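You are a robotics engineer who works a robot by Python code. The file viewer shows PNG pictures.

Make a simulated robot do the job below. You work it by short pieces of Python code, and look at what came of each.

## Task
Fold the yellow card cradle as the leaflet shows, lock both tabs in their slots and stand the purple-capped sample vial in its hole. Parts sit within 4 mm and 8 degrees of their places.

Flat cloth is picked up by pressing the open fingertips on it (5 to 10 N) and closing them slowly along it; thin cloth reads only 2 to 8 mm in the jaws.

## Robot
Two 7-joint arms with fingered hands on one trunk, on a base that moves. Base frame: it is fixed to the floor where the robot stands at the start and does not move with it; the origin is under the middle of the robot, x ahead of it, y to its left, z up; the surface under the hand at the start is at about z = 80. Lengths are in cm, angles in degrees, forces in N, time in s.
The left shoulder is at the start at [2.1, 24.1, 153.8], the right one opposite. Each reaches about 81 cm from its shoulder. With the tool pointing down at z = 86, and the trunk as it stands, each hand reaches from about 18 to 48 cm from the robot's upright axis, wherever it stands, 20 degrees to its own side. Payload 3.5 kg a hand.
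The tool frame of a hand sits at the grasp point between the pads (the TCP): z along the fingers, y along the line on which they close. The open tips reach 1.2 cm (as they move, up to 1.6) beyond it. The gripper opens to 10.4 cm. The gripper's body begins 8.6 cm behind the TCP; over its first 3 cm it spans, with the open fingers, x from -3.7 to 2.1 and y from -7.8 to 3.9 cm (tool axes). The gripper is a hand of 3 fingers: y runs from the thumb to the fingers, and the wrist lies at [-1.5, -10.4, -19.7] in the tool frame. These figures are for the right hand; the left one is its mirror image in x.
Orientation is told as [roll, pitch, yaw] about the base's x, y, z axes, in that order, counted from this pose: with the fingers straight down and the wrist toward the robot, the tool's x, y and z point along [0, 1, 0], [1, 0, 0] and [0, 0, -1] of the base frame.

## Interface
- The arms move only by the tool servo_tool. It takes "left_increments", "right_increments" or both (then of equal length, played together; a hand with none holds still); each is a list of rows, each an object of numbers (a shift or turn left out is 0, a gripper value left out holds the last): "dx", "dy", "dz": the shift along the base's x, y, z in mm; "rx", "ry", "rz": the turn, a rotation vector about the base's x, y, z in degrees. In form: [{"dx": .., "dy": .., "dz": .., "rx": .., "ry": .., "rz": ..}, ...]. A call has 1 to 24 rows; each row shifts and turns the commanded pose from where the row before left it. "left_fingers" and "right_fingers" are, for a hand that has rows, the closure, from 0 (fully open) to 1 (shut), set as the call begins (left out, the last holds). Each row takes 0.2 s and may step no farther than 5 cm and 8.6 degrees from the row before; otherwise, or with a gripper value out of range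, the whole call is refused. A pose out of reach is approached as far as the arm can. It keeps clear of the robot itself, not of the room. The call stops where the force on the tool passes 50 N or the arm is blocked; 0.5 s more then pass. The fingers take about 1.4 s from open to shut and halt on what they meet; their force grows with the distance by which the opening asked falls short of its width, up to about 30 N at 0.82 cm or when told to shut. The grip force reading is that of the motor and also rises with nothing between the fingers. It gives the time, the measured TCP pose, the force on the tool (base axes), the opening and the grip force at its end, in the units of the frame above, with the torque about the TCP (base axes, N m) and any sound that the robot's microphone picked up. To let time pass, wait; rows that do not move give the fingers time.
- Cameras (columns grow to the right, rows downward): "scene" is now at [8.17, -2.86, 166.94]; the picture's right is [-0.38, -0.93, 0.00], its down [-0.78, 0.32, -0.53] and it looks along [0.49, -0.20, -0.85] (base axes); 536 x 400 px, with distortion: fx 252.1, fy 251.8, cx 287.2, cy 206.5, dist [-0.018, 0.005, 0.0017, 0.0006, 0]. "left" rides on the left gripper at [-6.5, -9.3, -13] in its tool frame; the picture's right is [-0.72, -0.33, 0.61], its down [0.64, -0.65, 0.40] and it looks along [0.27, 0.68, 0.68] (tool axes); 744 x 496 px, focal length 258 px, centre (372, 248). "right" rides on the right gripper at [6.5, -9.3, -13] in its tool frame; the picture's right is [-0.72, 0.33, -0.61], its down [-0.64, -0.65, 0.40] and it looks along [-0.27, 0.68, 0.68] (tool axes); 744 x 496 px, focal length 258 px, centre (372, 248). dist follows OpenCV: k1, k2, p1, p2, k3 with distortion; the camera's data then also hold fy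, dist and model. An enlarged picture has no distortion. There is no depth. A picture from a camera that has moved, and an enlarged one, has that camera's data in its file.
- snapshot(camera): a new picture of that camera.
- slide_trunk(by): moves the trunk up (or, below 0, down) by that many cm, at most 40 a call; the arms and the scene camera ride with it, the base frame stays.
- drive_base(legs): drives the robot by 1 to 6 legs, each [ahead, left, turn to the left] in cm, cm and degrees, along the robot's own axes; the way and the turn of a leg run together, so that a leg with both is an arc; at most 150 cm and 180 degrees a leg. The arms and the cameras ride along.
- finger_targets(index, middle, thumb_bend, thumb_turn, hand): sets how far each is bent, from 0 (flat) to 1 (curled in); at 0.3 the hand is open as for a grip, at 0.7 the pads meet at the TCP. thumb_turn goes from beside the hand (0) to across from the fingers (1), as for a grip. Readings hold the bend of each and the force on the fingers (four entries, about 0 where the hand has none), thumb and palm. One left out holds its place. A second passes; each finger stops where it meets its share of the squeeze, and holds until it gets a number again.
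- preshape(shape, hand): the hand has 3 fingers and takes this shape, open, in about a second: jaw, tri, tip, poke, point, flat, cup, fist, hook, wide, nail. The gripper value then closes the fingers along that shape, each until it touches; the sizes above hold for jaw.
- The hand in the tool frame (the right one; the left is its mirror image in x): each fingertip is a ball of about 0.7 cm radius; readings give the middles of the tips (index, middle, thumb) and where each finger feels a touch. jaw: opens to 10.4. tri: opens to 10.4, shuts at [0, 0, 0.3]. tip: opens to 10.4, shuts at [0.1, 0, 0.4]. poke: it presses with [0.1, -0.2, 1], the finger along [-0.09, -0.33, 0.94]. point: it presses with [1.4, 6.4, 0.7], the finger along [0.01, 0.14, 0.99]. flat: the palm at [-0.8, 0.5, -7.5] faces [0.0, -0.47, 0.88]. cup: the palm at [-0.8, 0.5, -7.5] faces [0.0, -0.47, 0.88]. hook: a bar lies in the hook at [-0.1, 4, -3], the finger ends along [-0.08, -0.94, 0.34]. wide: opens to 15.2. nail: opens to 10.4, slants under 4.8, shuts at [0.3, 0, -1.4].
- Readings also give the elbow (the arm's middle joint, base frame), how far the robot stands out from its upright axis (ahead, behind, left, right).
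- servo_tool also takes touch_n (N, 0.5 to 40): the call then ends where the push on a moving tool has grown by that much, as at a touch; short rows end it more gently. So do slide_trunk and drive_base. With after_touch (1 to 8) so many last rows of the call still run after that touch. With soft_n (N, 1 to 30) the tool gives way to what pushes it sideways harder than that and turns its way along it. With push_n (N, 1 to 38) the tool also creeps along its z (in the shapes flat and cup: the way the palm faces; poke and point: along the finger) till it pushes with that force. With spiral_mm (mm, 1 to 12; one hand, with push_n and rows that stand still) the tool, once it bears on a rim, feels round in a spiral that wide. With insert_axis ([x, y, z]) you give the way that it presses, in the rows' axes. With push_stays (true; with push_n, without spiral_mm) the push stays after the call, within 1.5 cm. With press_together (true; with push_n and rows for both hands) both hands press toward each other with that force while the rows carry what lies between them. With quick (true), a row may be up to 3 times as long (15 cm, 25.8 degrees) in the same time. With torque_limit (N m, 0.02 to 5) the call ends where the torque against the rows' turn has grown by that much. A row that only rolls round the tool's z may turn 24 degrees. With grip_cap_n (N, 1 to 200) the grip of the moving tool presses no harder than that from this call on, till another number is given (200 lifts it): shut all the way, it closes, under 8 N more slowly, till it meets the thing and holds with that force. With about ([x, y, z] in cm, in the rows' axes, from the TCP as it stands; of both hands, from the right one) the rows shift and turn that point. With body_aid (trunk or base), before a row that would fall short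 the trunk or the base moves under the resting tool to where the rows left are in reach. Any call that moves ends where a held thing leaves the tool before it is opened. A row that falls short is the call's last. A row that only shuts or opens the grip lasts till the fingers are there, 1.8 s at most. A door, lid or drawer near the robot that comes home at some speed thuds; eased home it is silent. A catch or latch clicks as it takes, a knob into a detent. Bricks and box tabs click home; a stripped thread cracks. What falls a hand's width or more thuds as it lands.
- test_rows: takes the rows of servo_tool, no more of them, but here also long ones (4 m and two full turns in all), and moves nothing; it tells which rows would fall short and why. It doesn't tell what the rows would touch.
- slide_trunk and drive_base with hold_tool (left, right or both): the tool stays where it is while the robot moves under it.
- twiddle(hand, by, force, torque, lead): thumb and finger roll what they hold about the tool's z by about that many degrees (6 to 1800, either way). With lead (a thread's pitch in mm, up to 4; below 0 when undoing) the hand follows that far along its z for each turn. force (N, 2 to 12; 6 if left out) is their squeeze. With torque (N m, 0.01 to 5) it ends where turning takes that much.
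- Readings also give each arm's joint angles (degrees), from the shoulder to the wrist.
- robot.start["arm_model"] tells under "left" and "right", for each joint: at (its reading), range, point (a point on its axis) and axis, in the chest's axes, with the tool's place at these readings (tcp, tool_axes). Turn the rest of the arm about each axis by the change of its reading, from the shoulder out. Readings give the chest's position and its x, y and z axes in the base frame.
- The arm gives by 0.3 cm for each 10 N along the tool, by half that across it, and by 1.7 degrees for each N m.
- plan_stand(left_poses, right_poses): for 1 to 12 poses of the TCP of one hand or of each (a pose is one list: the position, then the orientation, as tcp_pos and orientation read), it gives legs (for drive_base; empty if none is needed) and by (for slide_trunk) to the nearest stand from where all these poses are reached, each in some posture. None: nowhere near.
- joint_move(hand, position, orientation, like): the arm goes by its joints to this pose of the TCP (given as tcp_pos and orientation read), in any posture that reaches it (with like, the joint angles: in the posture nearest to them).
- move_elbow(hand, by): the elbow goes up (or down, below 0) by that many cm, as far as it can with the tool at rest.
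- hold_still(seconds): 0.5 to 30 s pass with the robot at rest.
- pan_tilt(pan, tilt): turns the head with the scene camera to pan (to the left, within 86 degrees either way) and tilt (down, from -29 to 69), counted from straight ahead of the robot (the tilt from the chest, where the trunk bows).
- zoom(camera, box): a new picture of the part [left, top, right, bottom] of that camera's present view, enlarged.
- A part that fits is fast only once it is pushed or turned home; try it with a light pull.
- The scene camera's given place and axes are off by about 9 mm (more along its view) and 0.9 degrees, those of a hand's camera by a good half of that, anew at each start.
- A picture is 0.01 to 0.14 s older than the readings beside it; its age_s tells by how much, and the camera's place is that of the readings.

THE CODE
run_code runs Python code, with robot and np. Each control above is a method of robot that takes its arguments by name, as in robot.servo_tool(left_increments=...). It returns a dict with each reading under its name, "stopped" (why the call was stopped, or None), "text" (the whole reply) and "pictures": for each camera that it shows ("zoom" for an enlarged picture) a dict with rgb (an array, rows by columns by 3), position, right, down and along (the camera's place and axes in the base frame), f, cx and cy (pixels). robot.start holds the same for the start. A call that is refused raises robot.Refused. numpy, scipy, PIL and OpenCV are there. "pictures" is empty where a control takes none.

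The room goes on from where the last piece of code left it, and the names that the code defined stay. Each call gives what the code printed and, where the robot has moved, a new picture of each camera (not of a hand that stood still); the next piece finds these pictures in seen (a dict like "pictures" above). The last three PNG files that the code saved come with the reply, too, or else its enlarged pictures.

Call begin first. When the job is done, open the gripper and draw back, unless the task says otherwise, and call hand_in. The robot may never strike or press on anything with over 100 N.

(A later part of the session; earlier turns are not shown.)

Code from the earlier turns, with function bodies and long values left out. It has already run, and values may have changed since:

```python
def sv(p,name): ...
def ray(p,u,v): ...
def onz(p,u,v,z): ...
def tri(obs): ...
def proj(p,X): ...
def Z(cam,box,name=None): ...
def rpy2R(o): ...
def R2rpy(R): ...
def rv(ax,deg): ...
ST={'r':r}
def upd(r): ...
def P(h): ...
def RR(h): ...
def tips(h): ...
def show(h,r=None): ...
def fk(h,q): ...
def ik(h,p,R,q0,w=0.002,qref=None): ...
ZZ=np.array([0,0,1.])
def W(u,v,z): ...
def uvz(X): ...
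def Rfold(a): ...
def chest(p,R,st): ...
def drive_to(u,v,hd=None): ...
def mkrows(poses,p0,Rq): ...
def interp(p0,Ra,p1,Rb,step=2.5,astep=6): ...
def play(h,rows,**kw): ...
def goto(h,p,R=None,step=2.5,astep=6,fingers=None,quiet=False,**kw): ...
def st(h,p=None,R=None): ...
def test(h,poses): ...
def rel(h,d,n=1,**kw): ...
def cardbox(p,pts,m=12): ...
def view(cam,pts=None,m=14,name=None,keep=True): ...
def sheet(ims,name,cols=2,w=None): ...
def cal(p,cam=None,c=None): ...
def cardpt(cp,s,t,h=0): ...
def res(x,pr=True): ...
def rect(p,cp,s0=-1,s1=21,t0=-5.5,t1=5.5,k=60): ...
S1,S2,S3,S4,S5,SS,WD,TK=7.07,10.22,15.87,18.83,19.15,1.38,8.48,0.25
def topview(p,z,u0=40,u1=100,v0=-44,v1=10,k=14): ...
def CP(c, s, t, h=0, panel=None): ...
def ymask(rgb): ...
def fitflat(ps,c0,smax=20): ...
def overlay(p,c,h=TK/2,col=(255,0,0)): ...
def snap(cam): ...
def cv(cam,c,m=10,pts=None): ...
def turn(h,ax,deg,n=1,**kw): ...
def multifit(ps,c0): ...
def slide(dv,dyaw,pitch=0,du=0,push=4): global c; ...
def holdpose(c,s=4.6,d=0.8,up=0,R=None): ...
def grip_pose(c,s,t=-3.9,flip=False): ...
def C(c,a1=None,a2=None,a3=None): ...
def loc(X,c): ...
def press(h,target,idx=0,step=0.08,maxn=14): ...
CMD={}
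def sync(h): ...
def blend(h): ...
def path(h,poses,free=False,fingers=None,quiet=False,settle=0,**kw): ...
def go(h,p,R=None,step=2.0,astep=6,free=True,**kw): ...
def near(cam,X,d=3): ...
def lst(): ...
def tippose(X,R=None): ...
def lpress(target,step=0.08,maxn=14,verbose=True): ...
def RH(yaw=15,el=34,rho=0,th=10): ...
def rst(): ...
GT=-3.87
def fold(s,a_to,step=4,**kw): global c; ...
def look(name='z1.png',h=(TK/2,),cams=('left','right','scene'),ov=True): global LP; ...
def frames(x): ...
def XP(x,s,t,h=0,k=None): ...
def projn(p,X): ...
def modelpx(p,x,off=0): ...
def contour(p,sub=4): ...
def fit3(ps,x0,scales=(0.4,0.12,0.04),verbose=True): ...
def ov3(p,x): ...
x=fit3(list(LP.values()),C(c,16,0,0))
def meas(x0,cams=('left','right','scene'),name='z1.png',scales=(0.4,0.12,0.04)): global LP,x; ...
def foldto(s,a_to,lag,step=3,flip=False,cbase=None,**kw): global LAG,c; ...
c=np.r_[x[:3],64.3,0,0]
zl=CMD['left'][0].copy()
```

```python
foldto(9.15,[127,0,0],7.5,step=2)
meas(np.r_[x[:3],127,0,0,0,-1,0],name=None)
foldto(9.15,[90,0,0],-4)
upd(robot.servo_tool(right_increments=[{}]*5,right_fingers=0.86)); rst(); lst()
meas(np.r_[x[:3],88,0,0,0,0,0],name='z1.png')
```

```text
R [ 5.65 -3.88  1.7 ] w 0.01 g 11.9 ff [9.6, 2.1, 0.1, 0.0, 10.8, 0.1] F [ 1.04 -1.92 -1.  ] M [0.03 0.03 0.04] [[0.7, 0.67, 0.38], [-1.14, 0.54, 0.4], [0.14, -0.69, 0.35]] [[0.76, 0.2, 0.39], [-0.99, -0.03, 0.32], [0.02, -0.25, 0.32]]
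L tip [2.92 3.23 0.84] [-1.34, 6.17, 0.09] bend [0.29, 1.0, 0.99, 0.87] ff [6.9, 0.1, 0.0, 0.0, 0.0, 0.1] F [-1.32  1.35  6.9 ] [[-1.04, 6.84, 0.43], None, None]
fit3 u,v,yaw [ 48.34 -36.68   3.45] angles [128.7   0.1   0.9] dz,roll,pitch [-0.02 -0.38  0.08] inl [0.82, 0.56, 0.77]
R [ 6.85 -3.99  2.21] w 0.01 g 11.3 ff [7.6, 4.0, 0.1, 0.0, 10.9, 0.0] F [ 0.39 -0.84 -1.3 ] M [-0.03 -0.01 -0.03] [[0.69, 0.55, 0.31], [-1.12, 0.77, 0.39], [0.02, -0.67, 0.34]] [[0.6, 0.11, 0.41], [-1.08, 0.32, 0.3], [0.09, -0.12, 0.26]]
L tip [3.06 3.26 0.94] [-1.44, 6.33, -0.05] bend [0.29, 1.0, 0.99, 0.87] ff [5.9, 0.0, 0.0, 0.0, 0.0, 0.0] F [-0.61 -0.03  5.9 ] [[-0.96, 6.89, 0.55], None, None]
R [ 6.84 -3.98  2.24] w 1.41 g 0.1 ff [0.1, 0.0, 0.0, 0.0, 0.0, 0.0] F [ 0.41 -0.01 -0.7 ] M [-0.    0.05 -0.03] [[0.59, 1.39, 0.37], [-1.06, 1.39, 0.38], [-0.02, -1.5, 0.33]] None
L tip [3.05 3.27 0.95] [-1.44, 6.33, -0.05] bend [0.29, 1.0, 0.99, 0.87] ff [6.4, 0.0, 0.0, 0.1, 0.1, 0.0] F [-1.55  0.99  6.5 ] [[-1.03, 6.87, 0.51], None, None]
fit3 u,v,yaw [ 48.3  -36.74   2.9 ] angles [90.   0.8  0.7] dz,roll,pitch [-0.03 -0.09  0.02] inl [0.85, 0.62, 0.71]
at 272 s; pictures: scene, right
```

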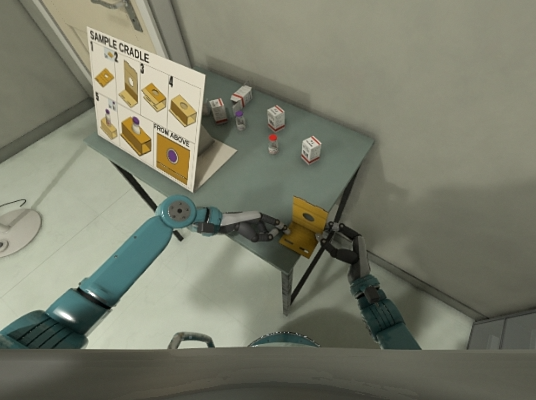

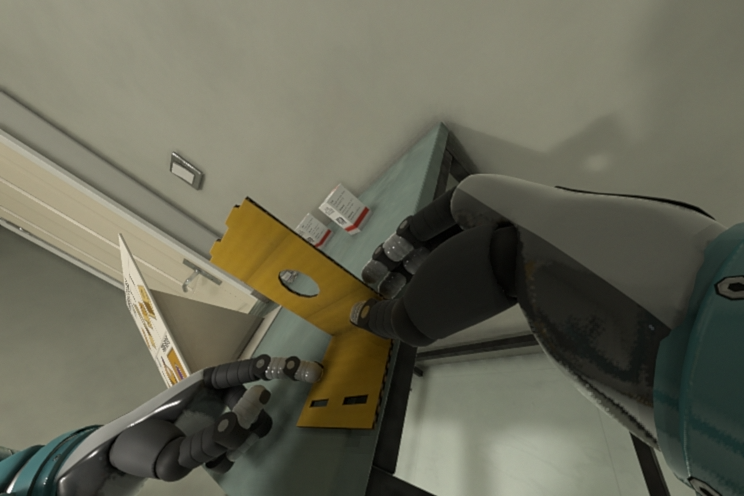

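```python
c=np.r_[x[:3],90,0,0]; LAG=0
go('right',CMD['right'][0]+W(0.2,-3,0),step=0.6,free=False,quiet=True)
go('left',CMD['left'][0]+W(0,0,0.6),step=0.2,free=False,quiet=True)
go('left',CMD['left'][0]+W(0,3.0,2.0),step=0.8,free=False,quiet=True)
upd(robot.slide_trunk(by=-10,hold_tool='both')); print(ST['r']['chest position'],ST['r']['chest axes'],ST['r']['stopped']); st('left'); st('right')
print(uvz(ST['r']['left_elbow']),uvz(ST['r']['right_elbow']))
sync('left'); sync('right')
def grip_pose(c,s,t=-3.9,flip=False):
    pn=int(np.searchsorted([S1,S2,S3],s)); a=float(np.sum(c[3:3+pn]))
    return CP(c,s,t,0), rv(ZZ,c[2])@Rfold(a-180*flip)
def chestT(p,R):
    r=ST['r']; Cm=np.array(r['chest axes']).T; return Cm.T@(p-np.array(r['chest position'])),Cm.T@R
q=np.array(ST['r']['right_joint angles'])
ps_=[grip_pose(C(c,90,a),13.5) for a in range(0,121,20)]+[grip_pose(C(c,90,75,a),17.9) for a in range(0,151,20)]
for p,R in ps_:
    q,e=ik('right',*chestT(p,R),q); print(q.round(),round(e,2))
test('right',ps_)
```

```text
[10.97, -54.43, 115.13] [[0.9208, 0.3485, -0.1752], [-0.354, 0.9352, 0.0], [0.1638, 0.062, 0.9845]] None
left uvz [ 45.05 -28.95  83.42] F(uvz) [ 0.14 -0.17 -0.1 ] w 9.59 grip 0.1 ff [0.1, 0.1, 0.0, 0.0, 0.0, 0.0] q [ 24.  31. -27. 114.  76. -73.  23.]
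right uvz [ 55.53 -43.47  82.39] F(uvz) [0.51 0.01 0.2 ] w 1.41 grip 0.0 ff [0.0, 0.0, 0.0, 0.0, 0.0, 0.0] q [-27.  14. -12. 118. -14.   8. 110.]
[ 10.14 -12.82  89.87] [ 28.53 -84.06  89.72]
[-22.  16. -17. 124. -15.   1. 109.] 0.0
[-22.  10. -13. 116. -21.  21.  96.] 0.0
[-19.   7. -10. 107. -25.  40.  83.] 0.0
[-14.   6.  -8.  98. -28.  56.  70.] 0.0
[ -8.   7.  -7.  89. -32.  70.  57.] 0.0
[ -2.   9.  -7.  83. -37.  81.  44.] 0.0
[  3.  12.  -7.  79. -44.  88.  31.] 0.0
[-16.   8. -11.  98. -30.  64.  57.] 0.0
[-11.  10. -10.  94. -36.  74.  45.] 0.0
[ -6.  12. -10.  92. -42.  80.  33.] 0.0
[ -2.  15. -10.  93. -50.  84.  22.] 0.0
[  0.  18. -10.  97. -59.  85.  12.] 0.0
[  1.  21.  -9. 102. -68.  84.   3.] 0.0
[  1.  23. -10. 110. -79.  81.  -4.] 0.0
[ -0.  26. -10. 118. -91.  77. -11.] 0.0
every row is in reach
right fingertips at the last pose, as now bent (base frame): [[40.7, -50.0, 81.8], [39.7, -49.9, 83.2], [42.7, -50.5, 84.0]]
at 278 s; pictures: scene, right, left
```

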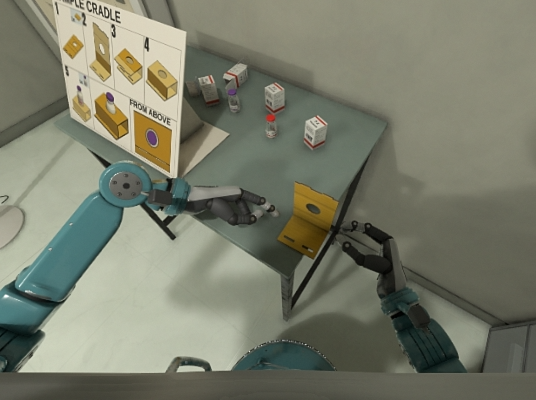

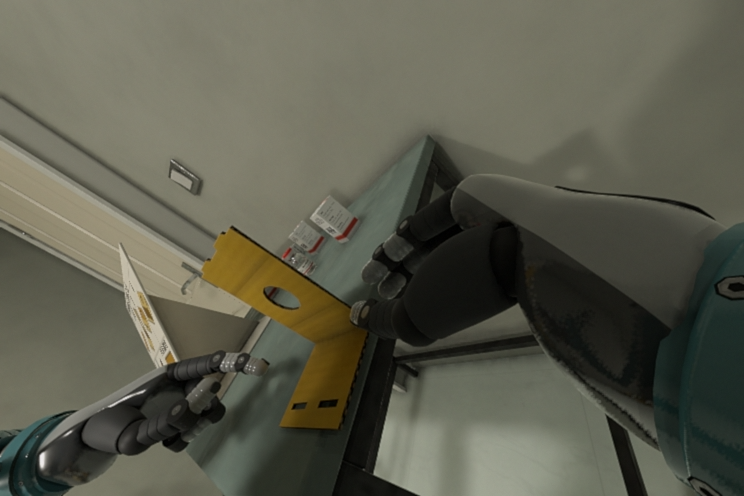

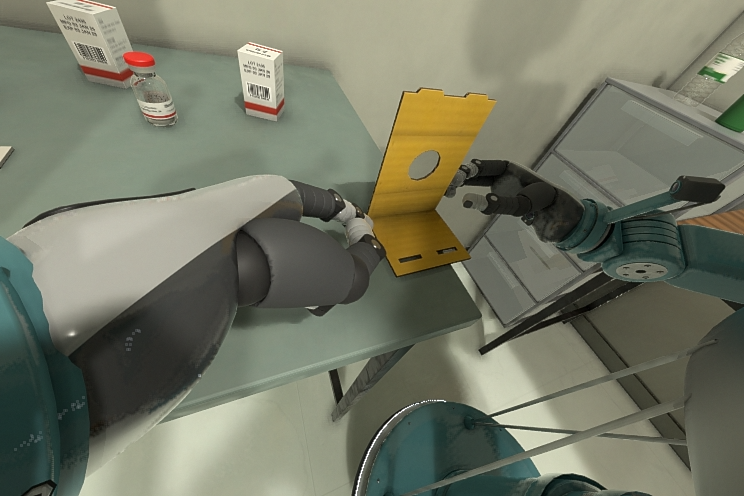

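```python
meas(np.r_[c,0,0,0],name=None); c=np.r_[x[:3],90,0,0]
Rhold=RH(yaw=10,el=35,rho=0,th=16)
go('left',holdpose(c,s=5.5,d=-2,up=1.8),Rhold,quiet=True,settle=1)
go('left',holdpose(c,s=5.5,d=-1,up=1.0),Rhold,quiet=True,settle=1)
go('left',holdpose(c,s=5.5,d=0.75,up=0.7),Rhold,quiet=True,settle=1,step=0.6)
go('left',holdpose(c,s=5.5,d=0.75,up=0.15),Rhold,quiet=True,settle=1); lst()
lpress(9,maxn=12,verbose=False)
for t in [-7,-6.5,-6]:
    go('right',*grip_pose(c,13.5,t),fingers=0.82,quiet=True,settle=1)
meas(np.r_[c,0,0,0],name=None); c=np.r_[x[:3],90,0,0]
go('right',*grip_pose(c,13.5,-3.8),step=0.4,settle=1); rst(); lst()
sheet([near('left',P('right')),near('right',P('right'),2),near('scene',P('right')),near('right',tips('left')[0],3)],'z1.png')
```

```text
fit3 u,v,yaw [ 48.25 -36.69   2.9 ] angles [90.3  0.6  0.8] dz,roll,pitch [-0.02 -0.16  0.2 ] inl [0.85, 0.8, 0.87]
L tip [5.5  3.53 1.19] [-1.45, 6.2, -0.05] bend [0.29, 1.0, 0.99, 0.87] ff [0.0, 0.0, 0.1, 0.1, 0.0, 0.1] F [-0.73  0.04  0.2 ] None
L tip [5.7  3.58 0.87] [-1.44, 6.24, 0.03] bend [0.29, 1.0, 0.99, 0.87] ff [10.2, 0.0, 0.1, 0.0, 0.1, 0.0] F [-1.38 -0.72  9.9 ] [[-1.12, 6.91, 0.56], None, None]
fit3 u,v,yaw [ 48.31 -36.69   3.31] angles [89.3  1.4  0.4] dz,roll,pitch [-0.05 -0.04  0.02] inl [0.86, 0.55, 0.85]
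right uvz [ 55.74 -40.05  86.71] F(uvz) [0.25 0.26 0.3 ] w 1.75 grip 0.1 ff [0.0, 0.0, 0.0, 0.1, 0.0, 0.0] q [-21.  16. -17. 124. -14.   1. 108.] err [0.15 0.02 0.05] 0.2
    left_touch [[-1.09, 7.04, 0.53], None, None]
    right joints allow a turn about the tool's z of [200.0, -360.0]
R [ 7.22 -3.79  6.61] w 1.75 g 0.1 ff [0.0, 0.0, 0.0, 0.1, 0.0, 0.0] F [0.25 0.26 0.3 ] M [0.01 0.03 0.01] [[0.61, 1.54, 0.39], [-1.11, 1.57, 0.42], [0.0, -1.68, 0.21]] None
L tip [5.67 3.52 0.87] [-1.4, 6.28, 0.01] bend [0.29, 1.0, 0.99, 0.87] ff [11.1, 0.0, 0.0, 0.0, 0.0, 0.0] F [-1.93 -1.45 10.4 ] [[-1.09, 7.04, 0.53], None, None]
at 294 s; pictures: scene, right, left, z1.png
```

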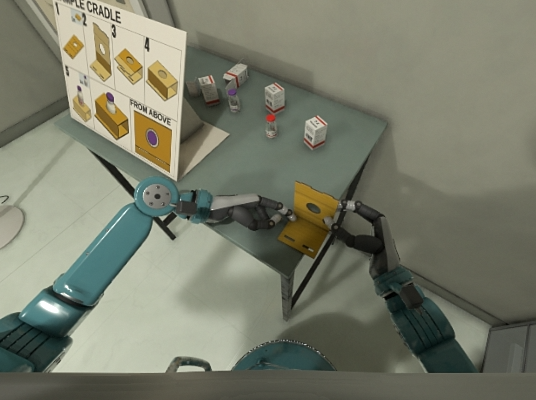

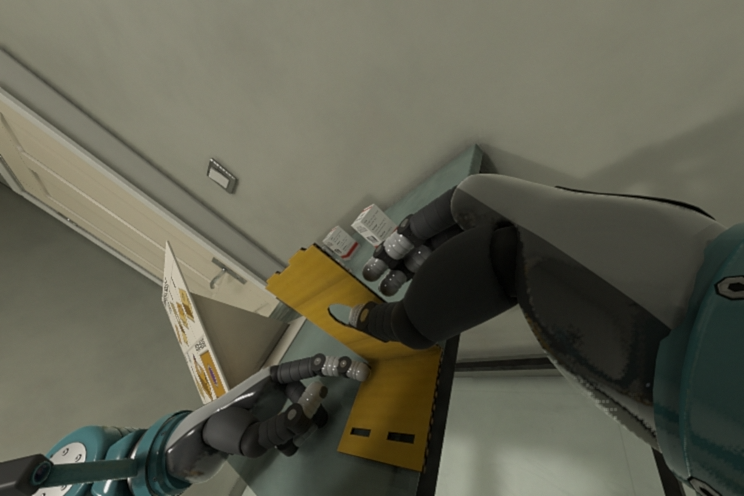

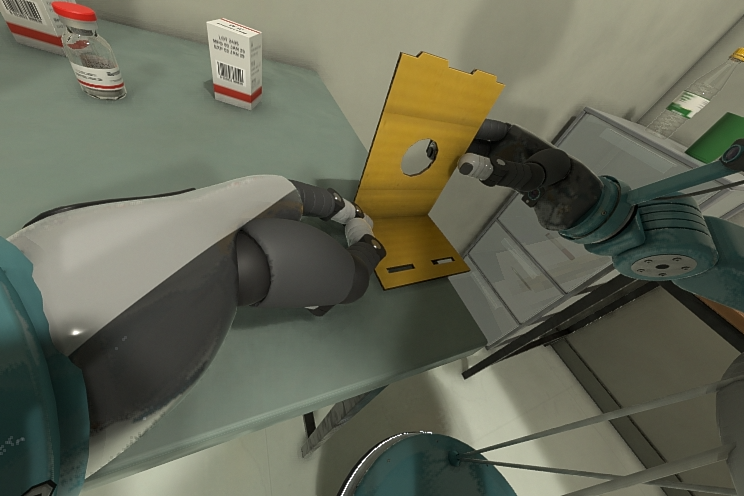

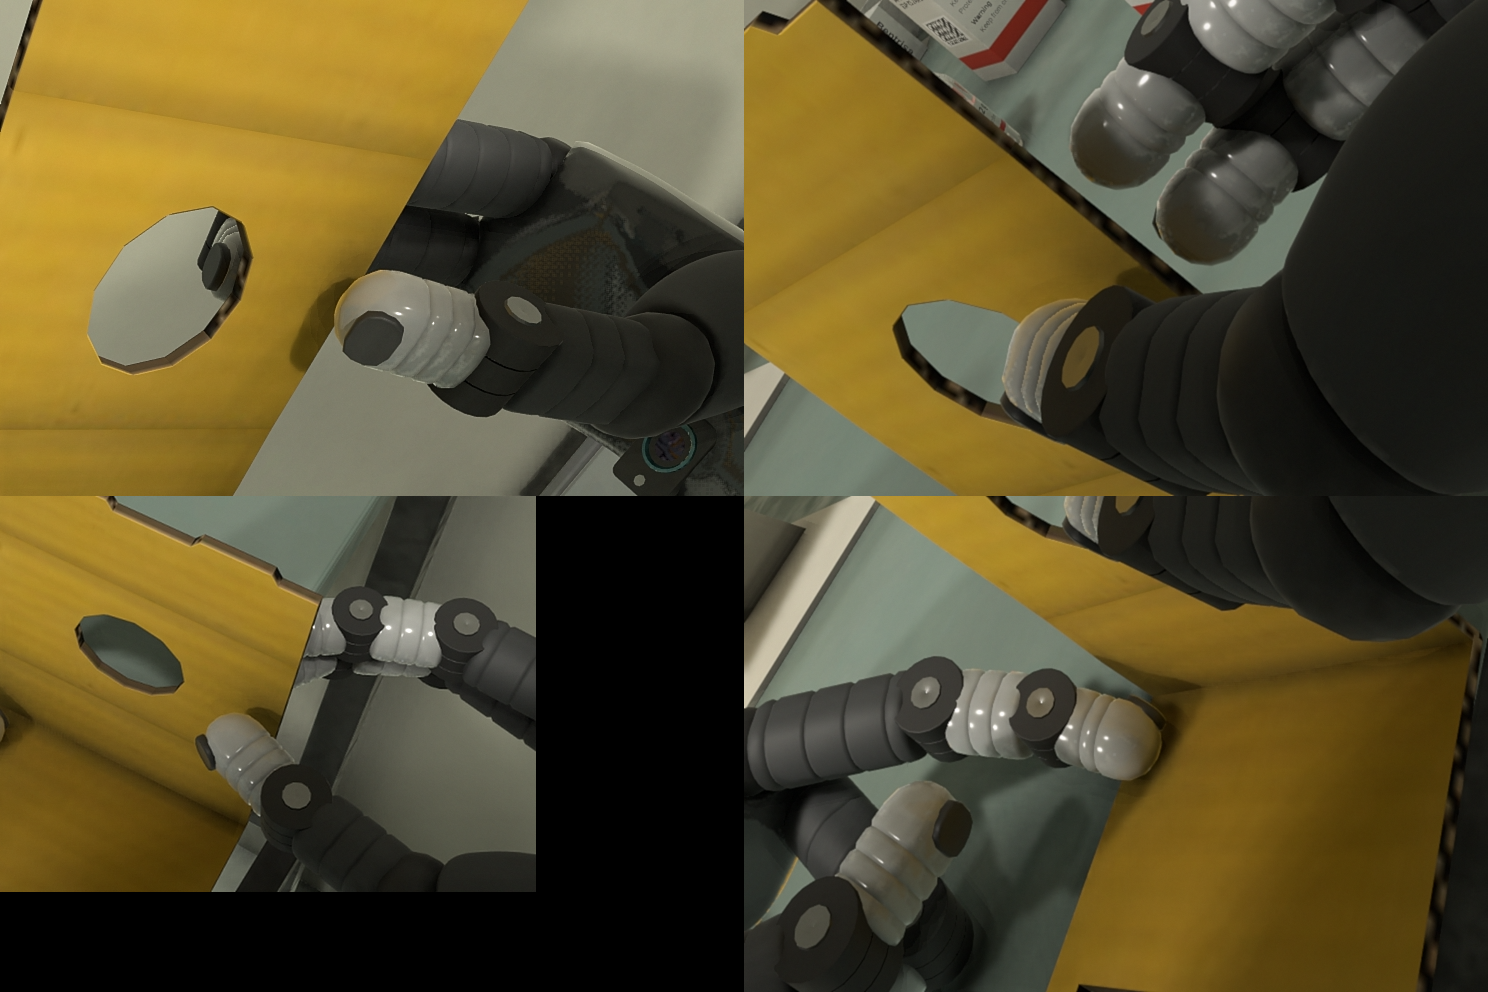

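```python
GT=-3.8; LAG=0
upd(robot.servo_tool(right_increments=[{}]*6,right_fingers=1.0,grip_cap_n=12)); rst()
foldto(13.5,[90,3,0],10)
foldto(13.5,[90,40,0],14)
meas(np.r_[c,0,0,0],name='z1.png')
```

```text
R [ 7.34 -3.82  6.67] w 0.02 g 11.4 ff [5.9, 4.5, 0.0, 0.1, 10.2, 0.0] F [ 0.    0.92 -0.4 ] M [-0.01  0.01 -0.01] [[0.6, 0.55, 0.4], [-1.09, 0.45, 0.45], [-0.03, -0.83, 0.14]] [[0.6, 0.07, 0.4], [-1.14, -0.01, 0.42], [0.03, -0.29, 0.18]]
R [ 7.04 -3.74  6.55] w 0.02 g 11.8 ff [7.5, 2.4, 0.0, 0.1, 10.4, 0.0] F [-1.26  0.13  2.4 ] M [ 0.02  0.06 -0.01] [[0.58, 0.55, 0.31], [-1.13, 0.39, 0.41], [0.1, -0.77, 0.33]] [[0.61, 0.05, 0.36], [-0.94, -0.22, 0.44], [-0.02, -0.32, 0.3]]
L tip [5.68 3.52 0.87] [-1.4, 6.28, 0.01] bend [0.29, 1.0, 0.99, 0.87] ff [10.6, 0.0, 0.1, 0.1, 0.0, 0.0] F [-0.71 -0.98 10.8 ] [[-1.07, 6.86, 0.49], None, None]
R [ 5.16 -3.9   5.67] w 0.02 g 11.6 ff [10.5, 1.0, 0.0, 0.0, 12.4, 0.0] F [-1.5  -1.56  1.1 ] M [-0.    0.1   0.04] [[0.72, 0.63, 0.34], [-1.1, 0.29, 0.33], [0.1, -0.77, 0.33]] [[0.83, 0.16, 0.43], [-1.05, -0.29, 0.31], [-0.03, -0.27, 0.32]]
L tip [5.84 3.7  0.81] [-1.3, 6.35, -0.12] bend [0.28, 1.0, 0.99, 0.87] ff [9.8, 0.0, 0.0, 0.0, 0.1, 0.0] F [1.58 0.25 9.6 ] [[-1.16, 7.01, 0.26], None, None]
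fit3 u,v,yaw [ 49.14 -37.18   9.99] angles [110.4  16.4   1.5] dz,roll,pitch [-0.05 -0.01 -0.32] inl [0.89, 0.57, 0.8]
at 301 s; pictures: scene, right
```

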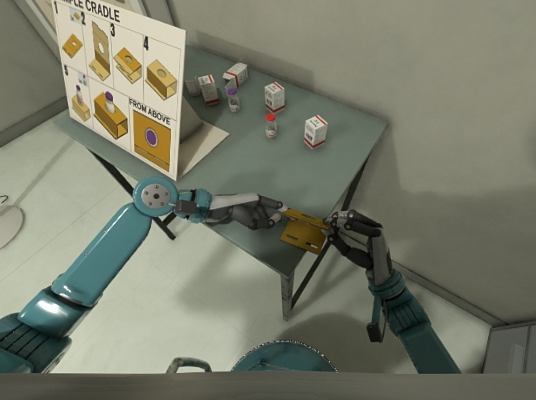

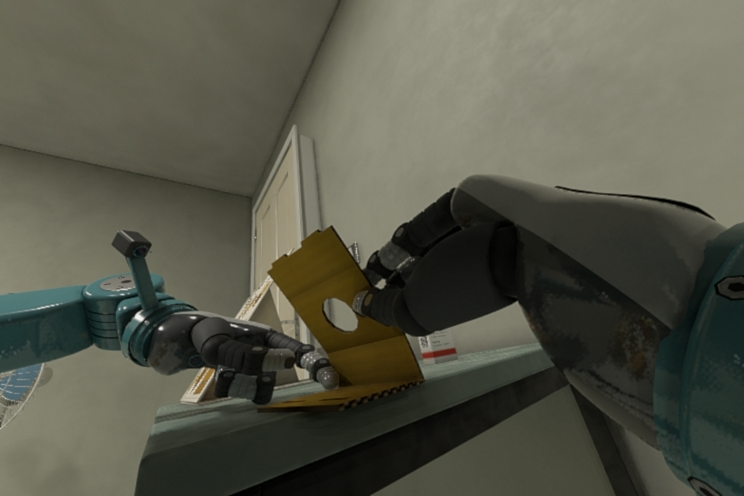

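```python
foldto(13.5,[90,3,0],0,cbase=[48.6,-36.8,5])
meas(np.r_[48.8,-37,7,90,3,0,0,0,0],name=None)
go('left',CMD['left'][0]+W(0,0,0.75),step=0.15,free=False,quiet=True,settle=2); lst()
meas(x,name='z1.png')
```

```text
R [ 7.2  -3.83  6.62] w 0.02 g 11.9 ff [5.7, 5.2, 0.0, 0.0, 10.2, 0.0] F [-0.28  1.27  3.4 ] M [-0.03 -0.02  0.  ] [[0.58, 0.42, 0.39], [-1.09, 0.6, 0.49], [-0.17, -0.73, 0.31]] [[0.6, -0.04, 0.36], [-1.09, 0.09, 0.41], [-0.04, -0.26, 0.33]]
L tip [5.33 3.55 0.72] [-1.42, 6.06, 0.01] bend [0.3, 1.0, 0.99, 0.87] ff [10.1, 0.0, 0.0, 0.1, 0.0, 0.0] F [0.14 0.75 9.3 ] [[-1.07, 6.7, 0.45], None, None]
fit3 u,v,yaw [ 49.01 -37.61  12.25] angles [94.1  3.5  0.9] dz,roll,pitch [-0.05 -0.12  0.12] inl [0.82, 0.61, 0.83]
L tip [5.39 3.57 0.77] [-1.17, 6.28, 0.03] bend [0.29, 1.0, 0.99, 0.87] ff [2.7, 0.0, 0.0, 0.0, 0.1, 0.0] F [-0.01  0.51  3.4 ] [[-0.91, 6.79, 0.48], None, None]
fit3 u,v,yaw [ 49.01 -37.62  12.17] angles [94.2  2.9  0.6] dz,roll,pitch [-0.04  0.05  0.  ] inl [0.8, 0.61, 0.83]
at 307 s; pictures: scene, right, left
```

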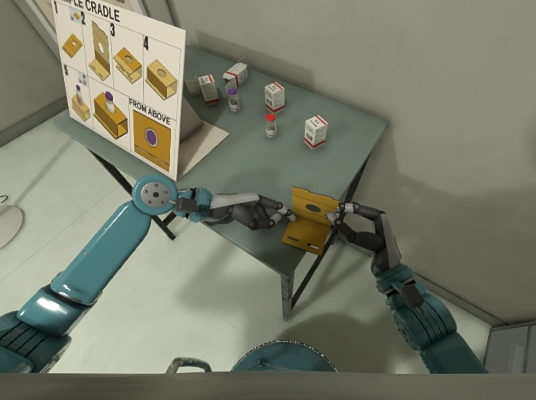

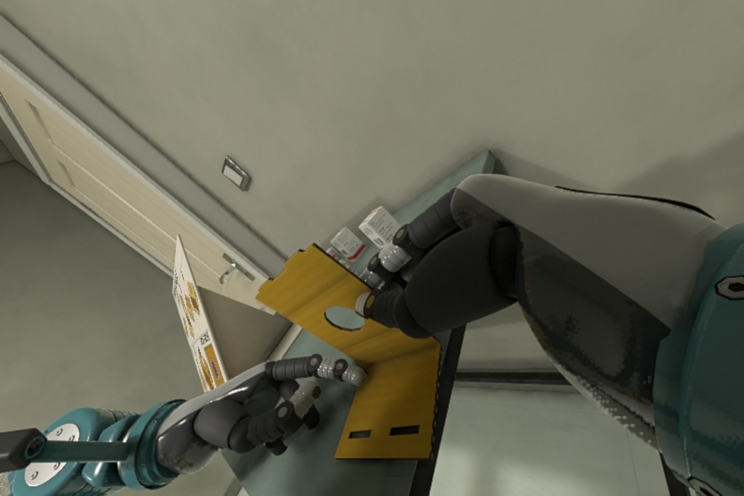

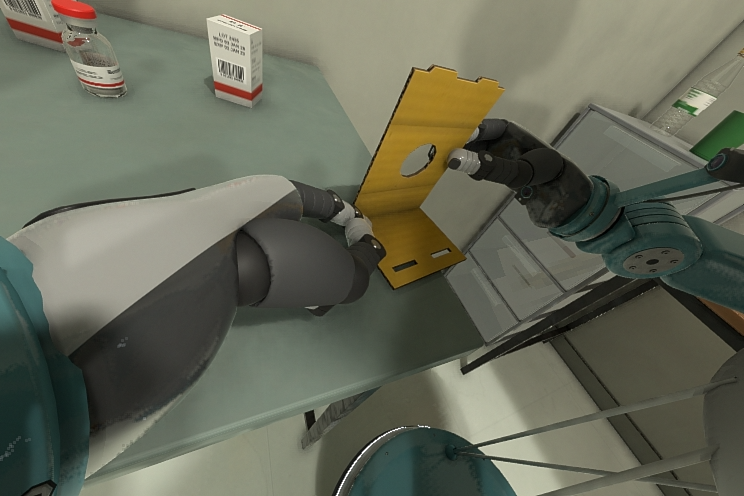

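```python
c=np.r_[x[:3],90,3,0]
go('right',CMD['right'][0]+W(0,0,0.1),free=False,quiet=True,settle=1); rst(); lst()
go('left',CMD['left'][0]+W(1.3,0.15,0),step=0.12,free=False,quiet=True,settle=2); rst(); lst()
meas(np.r_[49,-36.7,3,93,3,0,0,0,0],name=None); c=np.r_[x[:3],90,3,0]; lst()
```

```text
R [ 6.38 -3.84  6.62] w 0.13 g 11.9 ff [6.2, 4.5, 0.0, 0.0, 10.5, 0.0] F [0.29 0.06 0.4 ] M [-0.01  0.02 -0.01] [[0.59, 0.47, 0.33], [-1.19, 0.51, 0.25], [-0.13, -0.79, 0.09]] [[0.62, -0.05, 0.29], [-1.21, -0.01, 0.28], [-0.05, -0.26, 0.25]]
L tip [5.66 3.68 0.94] [-1.44, 6.36, -0.06] bend [0.28, 1.0, 0.99, 0.87] ff [0.7, 0.0, 0.1, 0.0, 0.0, 0.1] F [ 0.13 -0.59  0.8 ] [[-0.94, 6.47, 0.39], None, None]
R [ 6.39 -3.82  6.59] w 0.05 g 12.1 ff [5.6, 4.8, 0.0, 0.0, 10.0, 0.0] F [ 0.88  0.19 -0.6 ] M [-0.05 -0.01 -0.04] [[0.59, 0.47, 0.33], [-1.11, 0.47, 0.37], [0.01, -0.8, 0.13]] [[0.61, 0.01, 0.26], [-1.09, -0.07, 0.46], [-0.04, -0.35, 0.25]]
L tip [6.84 3.74 0.82] [-1.24, 6.3, -0.05] bend [0.29, 1.0, 0.99, 0.87] ff [1.3, 0.0, 0.1, 0.0, 0.1, 0.1] F [-0.14  0.17  1.  ] [[-1.07, 6.91, 0.27], None, None]
fit3 u,v,yaw [ 48.85 -36.47   1.74] angles [90.1  3.   0.1] dz,roll,pitch [-0.03  0.06 -0.02] inl [0.84, 0.63, 0.84]
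L tip [6.17 3.76 0.82] [-1.24, 6.3, -0.05] bend [0.29, 1.0, 0.99, 0.87] ff [1.3, 0.0, 0.1, 0.0, 0.1, 0.1] F [-0.14  0.17  1.  ] [[-1.07, 6.91, 0.27], None, None]
at 311 s; pictures: scene, left, 486_zoom.png, 488_zoom.png, 490_zoom.png
```

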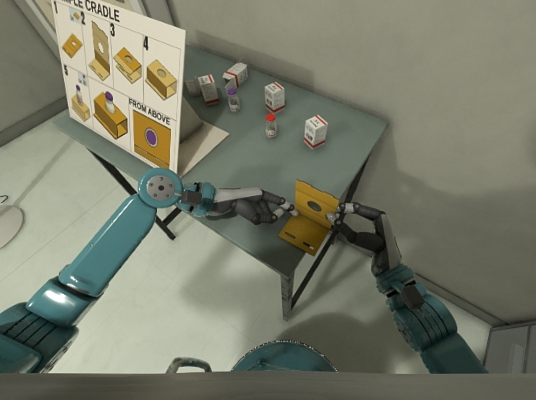

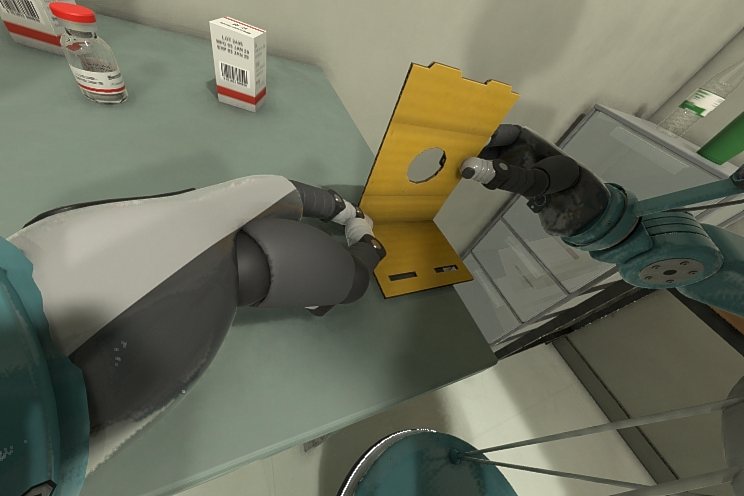

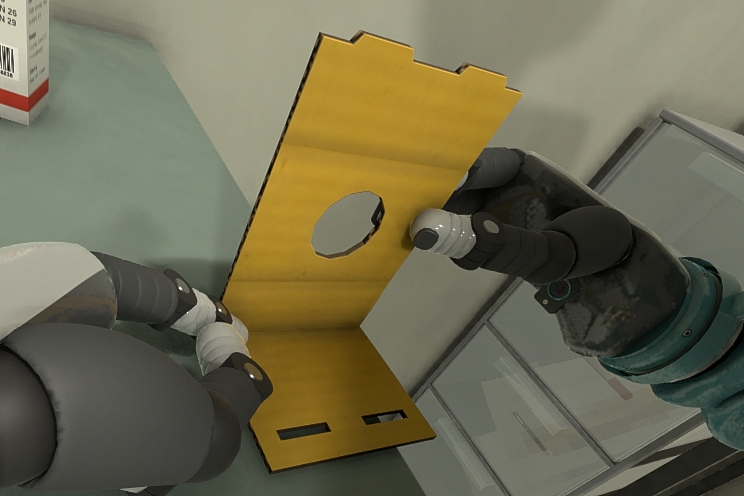

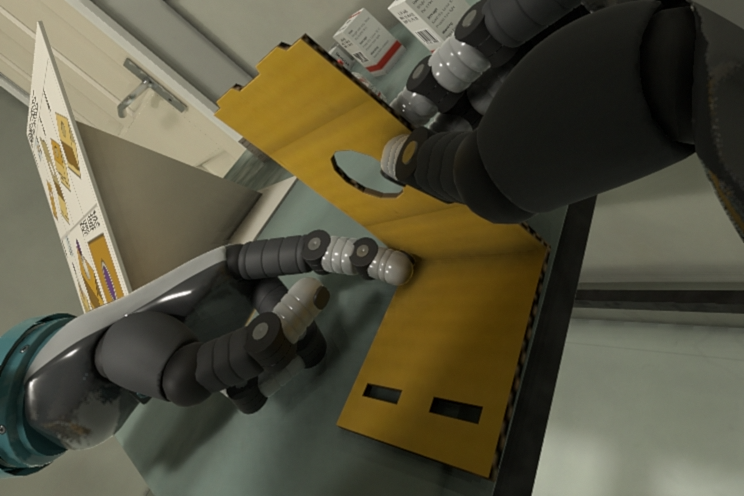

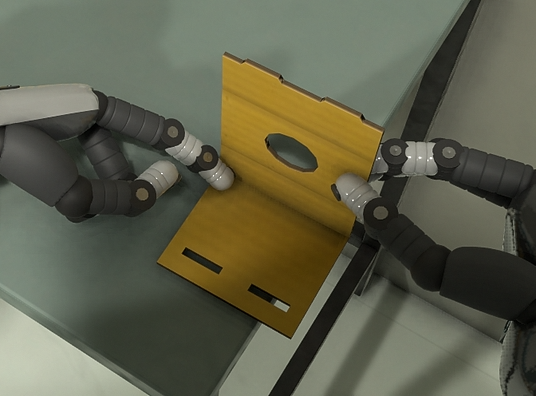

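```python
go('left',CMD['left'][0]+W(-0.05,0,0.2),free=False,quiet=True,settle=1)
go('left',CMD['left'][0]+W(0.05,-0.3,0),free=False,quiet=True,settle=1); lst()
lpress(10,maxn=14,verbose=False)
meas(x,name=None,scales=(0.12,0.04)); c=np.r_[x[:3],90,3,0]
g=loc(CMD['right'][0],c); print('grip',g,loc(P('right'),c),loc(grip_pose(c,13.5,g[1])[0],c)); GT=g[1]; SG=S2+g[2]-3.275; print(SG)
LAG=0
foldto(SG,[91,4,0],10)
foldto(SG,[93,32,0],16)
meas(np.r_[c,0,0,0],name='z1.png')
```

```text
L tip [6.16 3.6  1.13] [-1.37, 6.16, -0.15] bend [0.29, 1.0, 0.99, 0.87] ff [0.6, 0.1, 0.0, 0.0, 0.0, 0.0] F [-0.49  0.81  0.2 ] [[-1.71, 6.81, -1.4], None, None]
L tip [6.24 3.25 0.82] [-1.41, 6.32, -0.03] bend [0.28, 1.0, 0.99, 0.87] ff [10.0, 0.1, 0.0, 0.0, 0.0, 0.1] F [-1.59 -0.66 10.3 ] [[-1.11, 6.88, 0.49], None, None]
fit3 u,v,yaw [ 48.91 -36.35   0.92] angles [89.3  3.4  0. ] dz,roll,pitch [-0.05 -0.69  0.23] inl [0.83, 0.58, 0.83]
grip [ 6.84 -3.75  6.65] [ 7.06 -3.77  6.65] [ 6.9  -3.75  6.55]
13.595504873995003
R [ 6.73 -3.72  6.6 ] w 0.01 g 12.1 ff [6.9, 4.0, 0.1, 0.0, 10.9, 0.0] F [-0.19  0.88 -0.6 ] M [-0.01  0.01 -0.02] [[0.64, 0.5, 0.34], [-1.04, 0.39, 0.44], [0.07, -0.79, 0.26]] [[0.73, 0.22, 0.42], [-1.02, -0.16, 0.45], [0.01, -0.31, 0.17]]
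L tip [6.08 3.2  0.82] [-1.41, 6.22, 0.0] bend [0.29, 1.0, 0.99, 0.87] ff [12.6, 0.0, 0.1, 0.0, 0.0, 0.0] F [-0.91 -1.43 10.4 ] [[-1.03, 6.96, 0.25], None, None]
R [ 5.16 -3.71  6.13] w 0.05 g 11.5 ff [9.1, 1.8, 0.0, 0.0, 10.7, 0.1] F [-0.22 -1.79  1.  ] M [0.04 0.05 0.02] [[0.52, 0.8, 0.4], [-1.08, 0.21, 0.28], [0.06, -0.63, 0.26]] [[0.55, 0.43, 0.41], [-0.95, -0.11, 0.32], [-0.05, -0.21, 0.16]]
L tip [6.18 3.23 0.85] [-1.42, 6.33, -0.02] bend [0.29, 1.0, 0.99, 0.87] ff [13.7, 0.0, 0.0, 0.0, 0.1, 0.0] F [-1.55  0.07 10.6 ] [[-1.17, 6.9, 0.17], None, None]
fit3 u,v,yaw [ 48.96 -36.3    0.33] angles [95.3 24.1  1.4] dz,roll,pitch [-0.06 -0.13  0.11] inl [0.88, 0.66, 0.75]
at 328 s; pictures: scene, right, left
```

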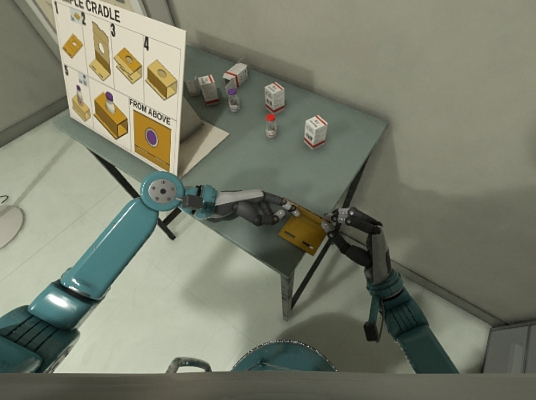

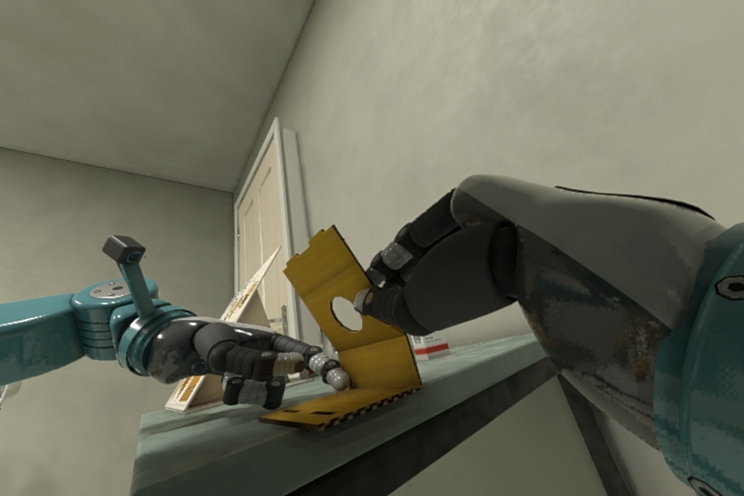

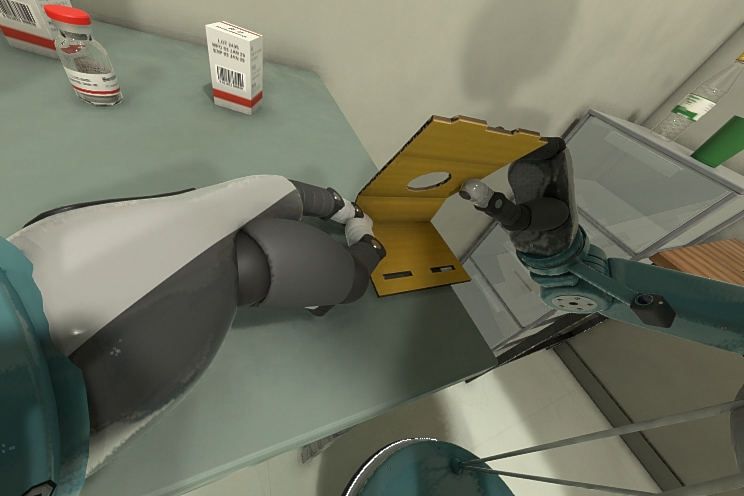

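```python
foldto(SG,[94,70,0],17)
meas(np.r_[x[:3],95,66,0,0,0,0],name='z1.png')
sheet([near('scene',tips('left')[0],4),near('left',tips('left')[0],3)],'z2.png')
```

```text
R [ 3.8  -3.94  4.21] w 0.04 g 12.4 ff [10.0, 1.2, 0.0, 0.0, 12.1, 0.0] F [-1.31 -1.01  0.1 ] M [0.   0.09 0.04] [[0.52, 0.8, 0.4], [-1.09, 0.43, 0.43], [-0.03, -0.71, 0.14]] [[0.67, 0.38, 0.4], [-0.99, -0.11, 0.4], [-0.25, -0.22, 0.28]]
L tip [6.26 3.41 0.85] [-1.42, 6.33, -0.02] bend [0.29, 1.0, 0.99, 0.87] ff [10.8, 0.0, 0.1, 0.0, 0.0, 0.0] F [ 0.74 -0.55 10.2 ] [[-1.12, 6.9, 0.38], None, None]
fit3 u,v,yaw [ 49.2  -36.42   2.79] angles [95.3 68.2  0.2] dz,roll,pitch [-0.01  0.03  0.33] inl [0.69, 0.53, 0.65]
at 332 s; pictures: scene, right, left, z2.png
```

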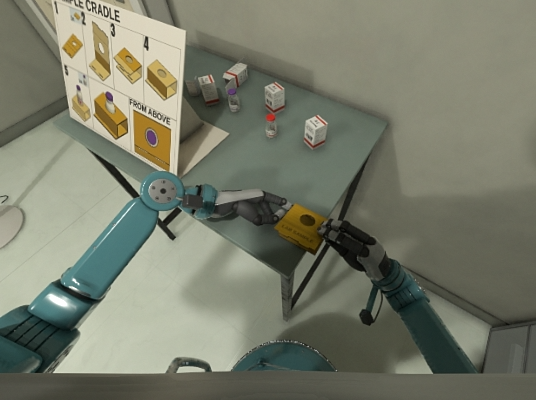

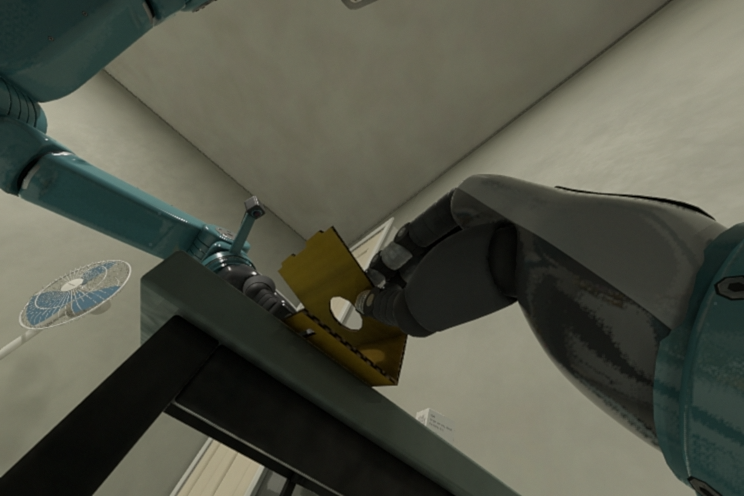

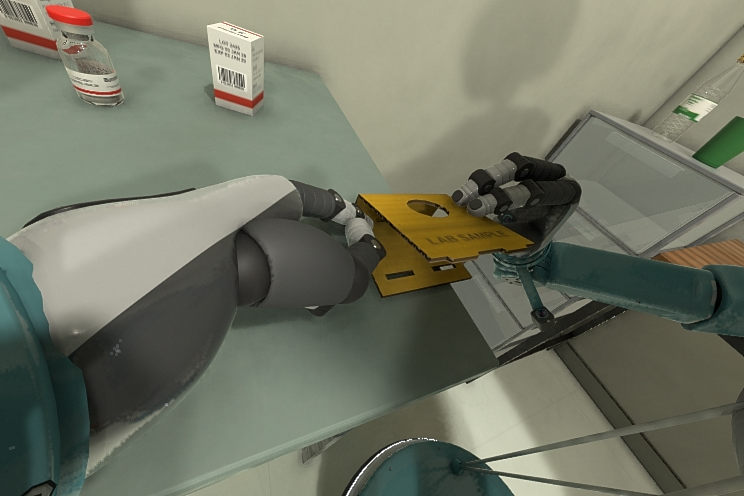

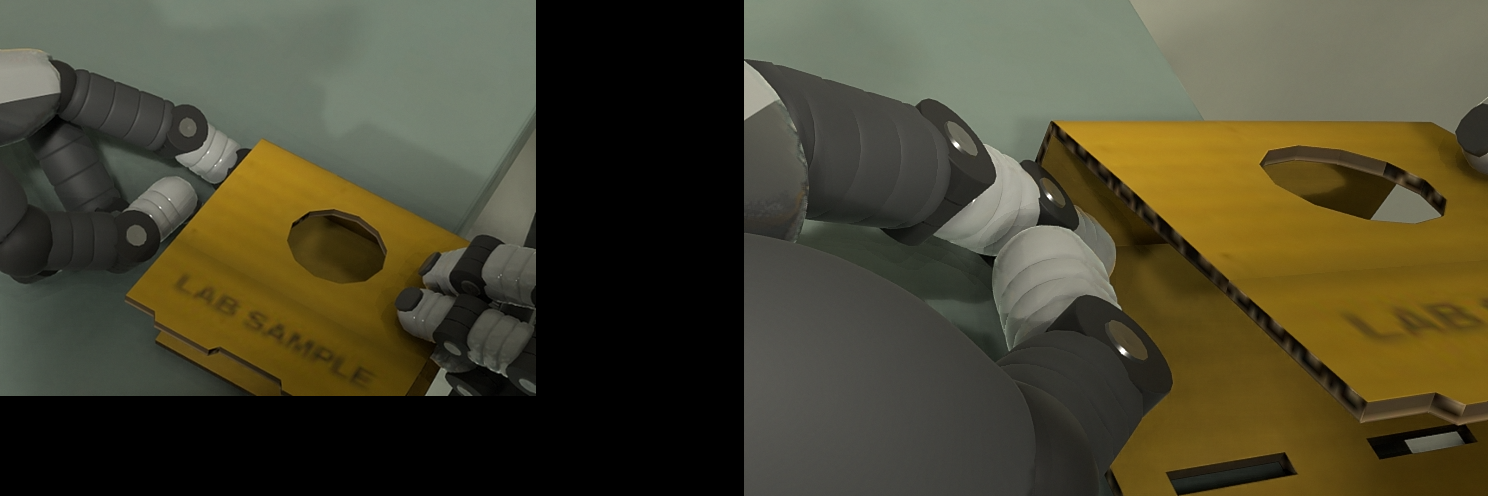

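```python
print([loc(t,x) for t in tips('left')])
foldto(SG,[94,88,0],15,step=2)
meas(np.r_[x[:3],95,86,0,0,0,0],name=None); print([loc(t,x) for t in tips('left')])
sheet([near('scene',tips('left')[0],4),near('left',tips('left')[0],3)],'z2.png')
```

```text
[array([6.08, 3.29, 0.85]), array([-0.13, 10.1 ,  3.01]), array([3.35, 5.62, 3.09])]
R [ 3.73 -3.84  2.93] w 0.04 g 12.3 ff [9.5, 1.8, 0.1, 0.0, 11.5, 0.0] F [-1.17 -2.1   0.8 ] M [0.04 0.06 0.01] [[0.48, 0.71, 0.34], [-1.09, 0.43, 0.43], [-0.07, -0.73, 0.17]] [[0.61, 0.4, 0.41], [-0.93, -0.12, 0.34], [-0.19, -0.22, 0.25]]
L tip [6.27 3.42 0.85] [-1.42, 6.33, -0.02] bend [0.29, 1.0, 0.99, 0.87] ff [11.2, 0.0, 0.0, 0.0, 0.0, 0.1] F [ 0.34 -0.13  9.6 ] [[-1.1, 6.91, 0.34], None, None]
fit3 u,v,yaw [ 49.15 -36.39   2.35] angles [95.4 87.4 -0.5] dz,roll,pitch [-0.03 -0.29 -0.05] inl [0.76, 0.54, 0.74]
[array([6.11, 3.32, 0.85]), array([-0.15, 10.09,  3.01]), array([3.36, 5.64, 3.09])]
at 334 s; pictures: scene, right, z2.png
```

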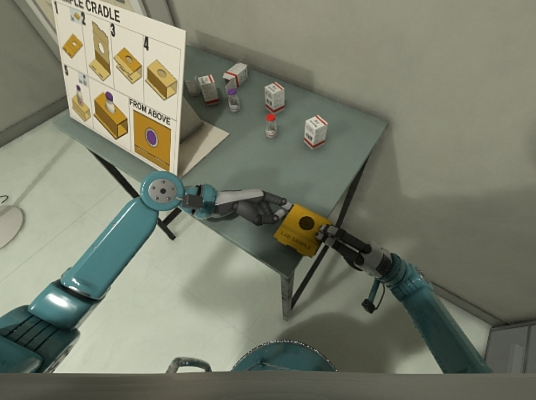

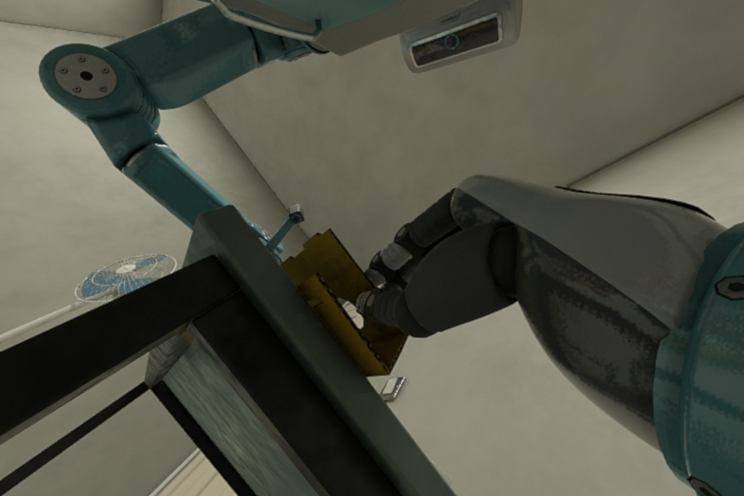

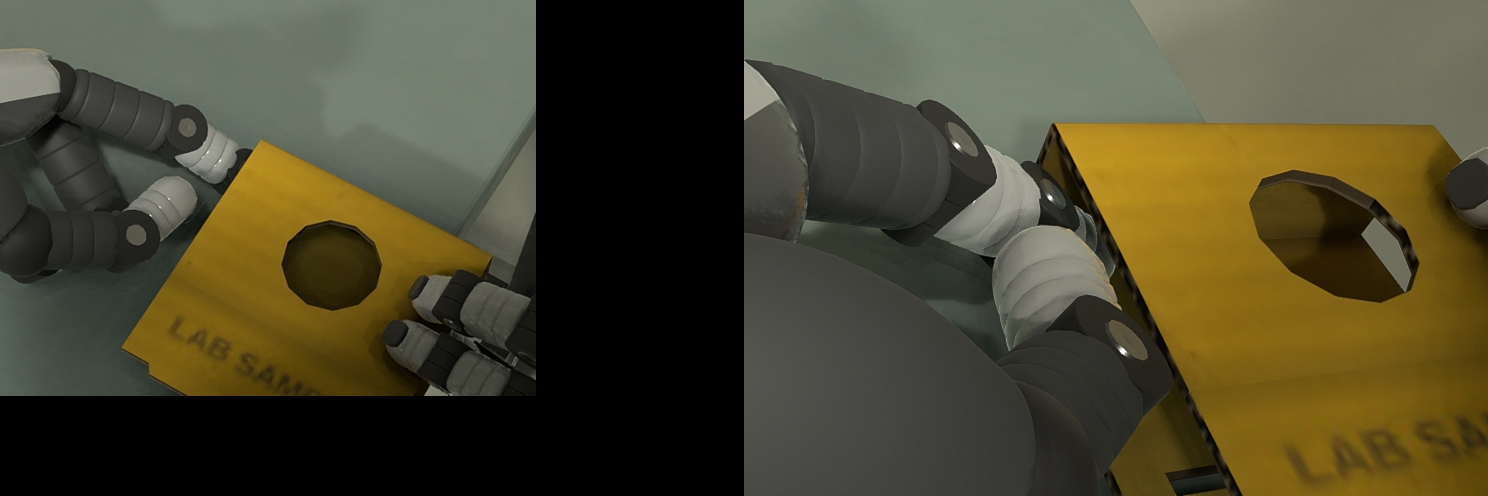

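```python
foldto(SG,[94,101,0],15,step=2)
meas(np.r_[x[:3],95,100,0,0,0,0],name=None)
foldto(SG,[90,64,0],0,step=3,cbase=[49.05,-36.37,1.7])
upd(robot.servo_tool(right_increments=[{}]*5,right_fingers=0.86)); rst(); lst()
meas(np.r_[x[:3],90,64,0,0,0,0],name='z1.png')
```

```text
R [ 3.77 -3.9   2.21] w 0.0 g 11.5 ff [9.0, 1.3, 0.1, 0.0, 11.1, 0.0] F [-0.73 -0.88  0.4 ] M [0.02 0.11 0.01] [[0.48, 0.71, 0.34], [-1.09, 0.43, 0.43], [-0.14, -0.86, 0.25]] [[0.61, 0.18, 0.42], [-1.06, -0.12, 0.43], [-0.11, -0.34, 0.2]]
L tip [6.28 3.44 0.88] [-1.42, 6.33, -0.02] bend [0.29, 1.0, 0.99, 0.87] ff [11.0, 0.1, 0.1, 0.1, 0.0, 0.1] F [ 0.51  0.01 11.  ] [[-1.02, 6.95, 0.39], None, None]
fit3 u,v,yaw [ 49.15 -36.43   2.59] angles [ 94.  102.8  -1. ] dz,roll,pitch [-0.01 -0.37  0.01] inl [0.69, 0.53, 0.71]
R [ 4.08 -3.87  4.67] w 0.0 g 12.2 ff [6.2, 3.6, 0.0, 0.1, 10.1, 0.1] F [ 0.84  0.39 -0.5 ] M [ 0.01  0.02 -0.02] [[0.7, 0.51, 0.39], [-1.15, 0.65, 0.56], [-0.14, -0.86, 0.25]] [[0.53, 0.15, 0.38], [-1.05, 0.11, 0.5], [-0.12, -0.22, 0.22]]
L tip [6.18 3.39 0.87] [-1.42, 6.33, -0.02] bend [0.29, 1.0, 0.99, 0.87] ff [10.4, 0.0, 0.0, 0.0, 0.0, 0.1] F [ 0.88  0.19 10.2 ] [[-0.95, 6.91, 0.48], None, None]
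R [ 4.09 -3.89  4.69] w 1.28 g 0.1 ff [0.0, 0.0, 0.0, 0.0, 0.1, 0.0] F [ 0.26 -0.25 -0.8 ] M [ 0.01 -0.04  0.  ] [[0.55, 1.44, 0.37], [-1.06, 1.4, 0.36], [-0.01, -1.58, 0.26]] None
L tip [6.18 3.39 0.87] [-1.42, 6.33, -0.02] bend [0.29, 1.0, 0.99, 0.87] ff [10.3, 0.0, 0.0, 0.0, 0.0, 0.0] F [-0.56 -1.15 10.1 ] [[-1.03, 6.89, 0.47], None, None]
fit3 u,v,yaw [ 49.17 -36.33   2.58] angles [88.5 65.4 -0.1] dz,roll,pitch [ 0.01 -0.06  0.42] inl [0.82, 0.32, 0.73]
at 342 s; pictures: scene, right
```

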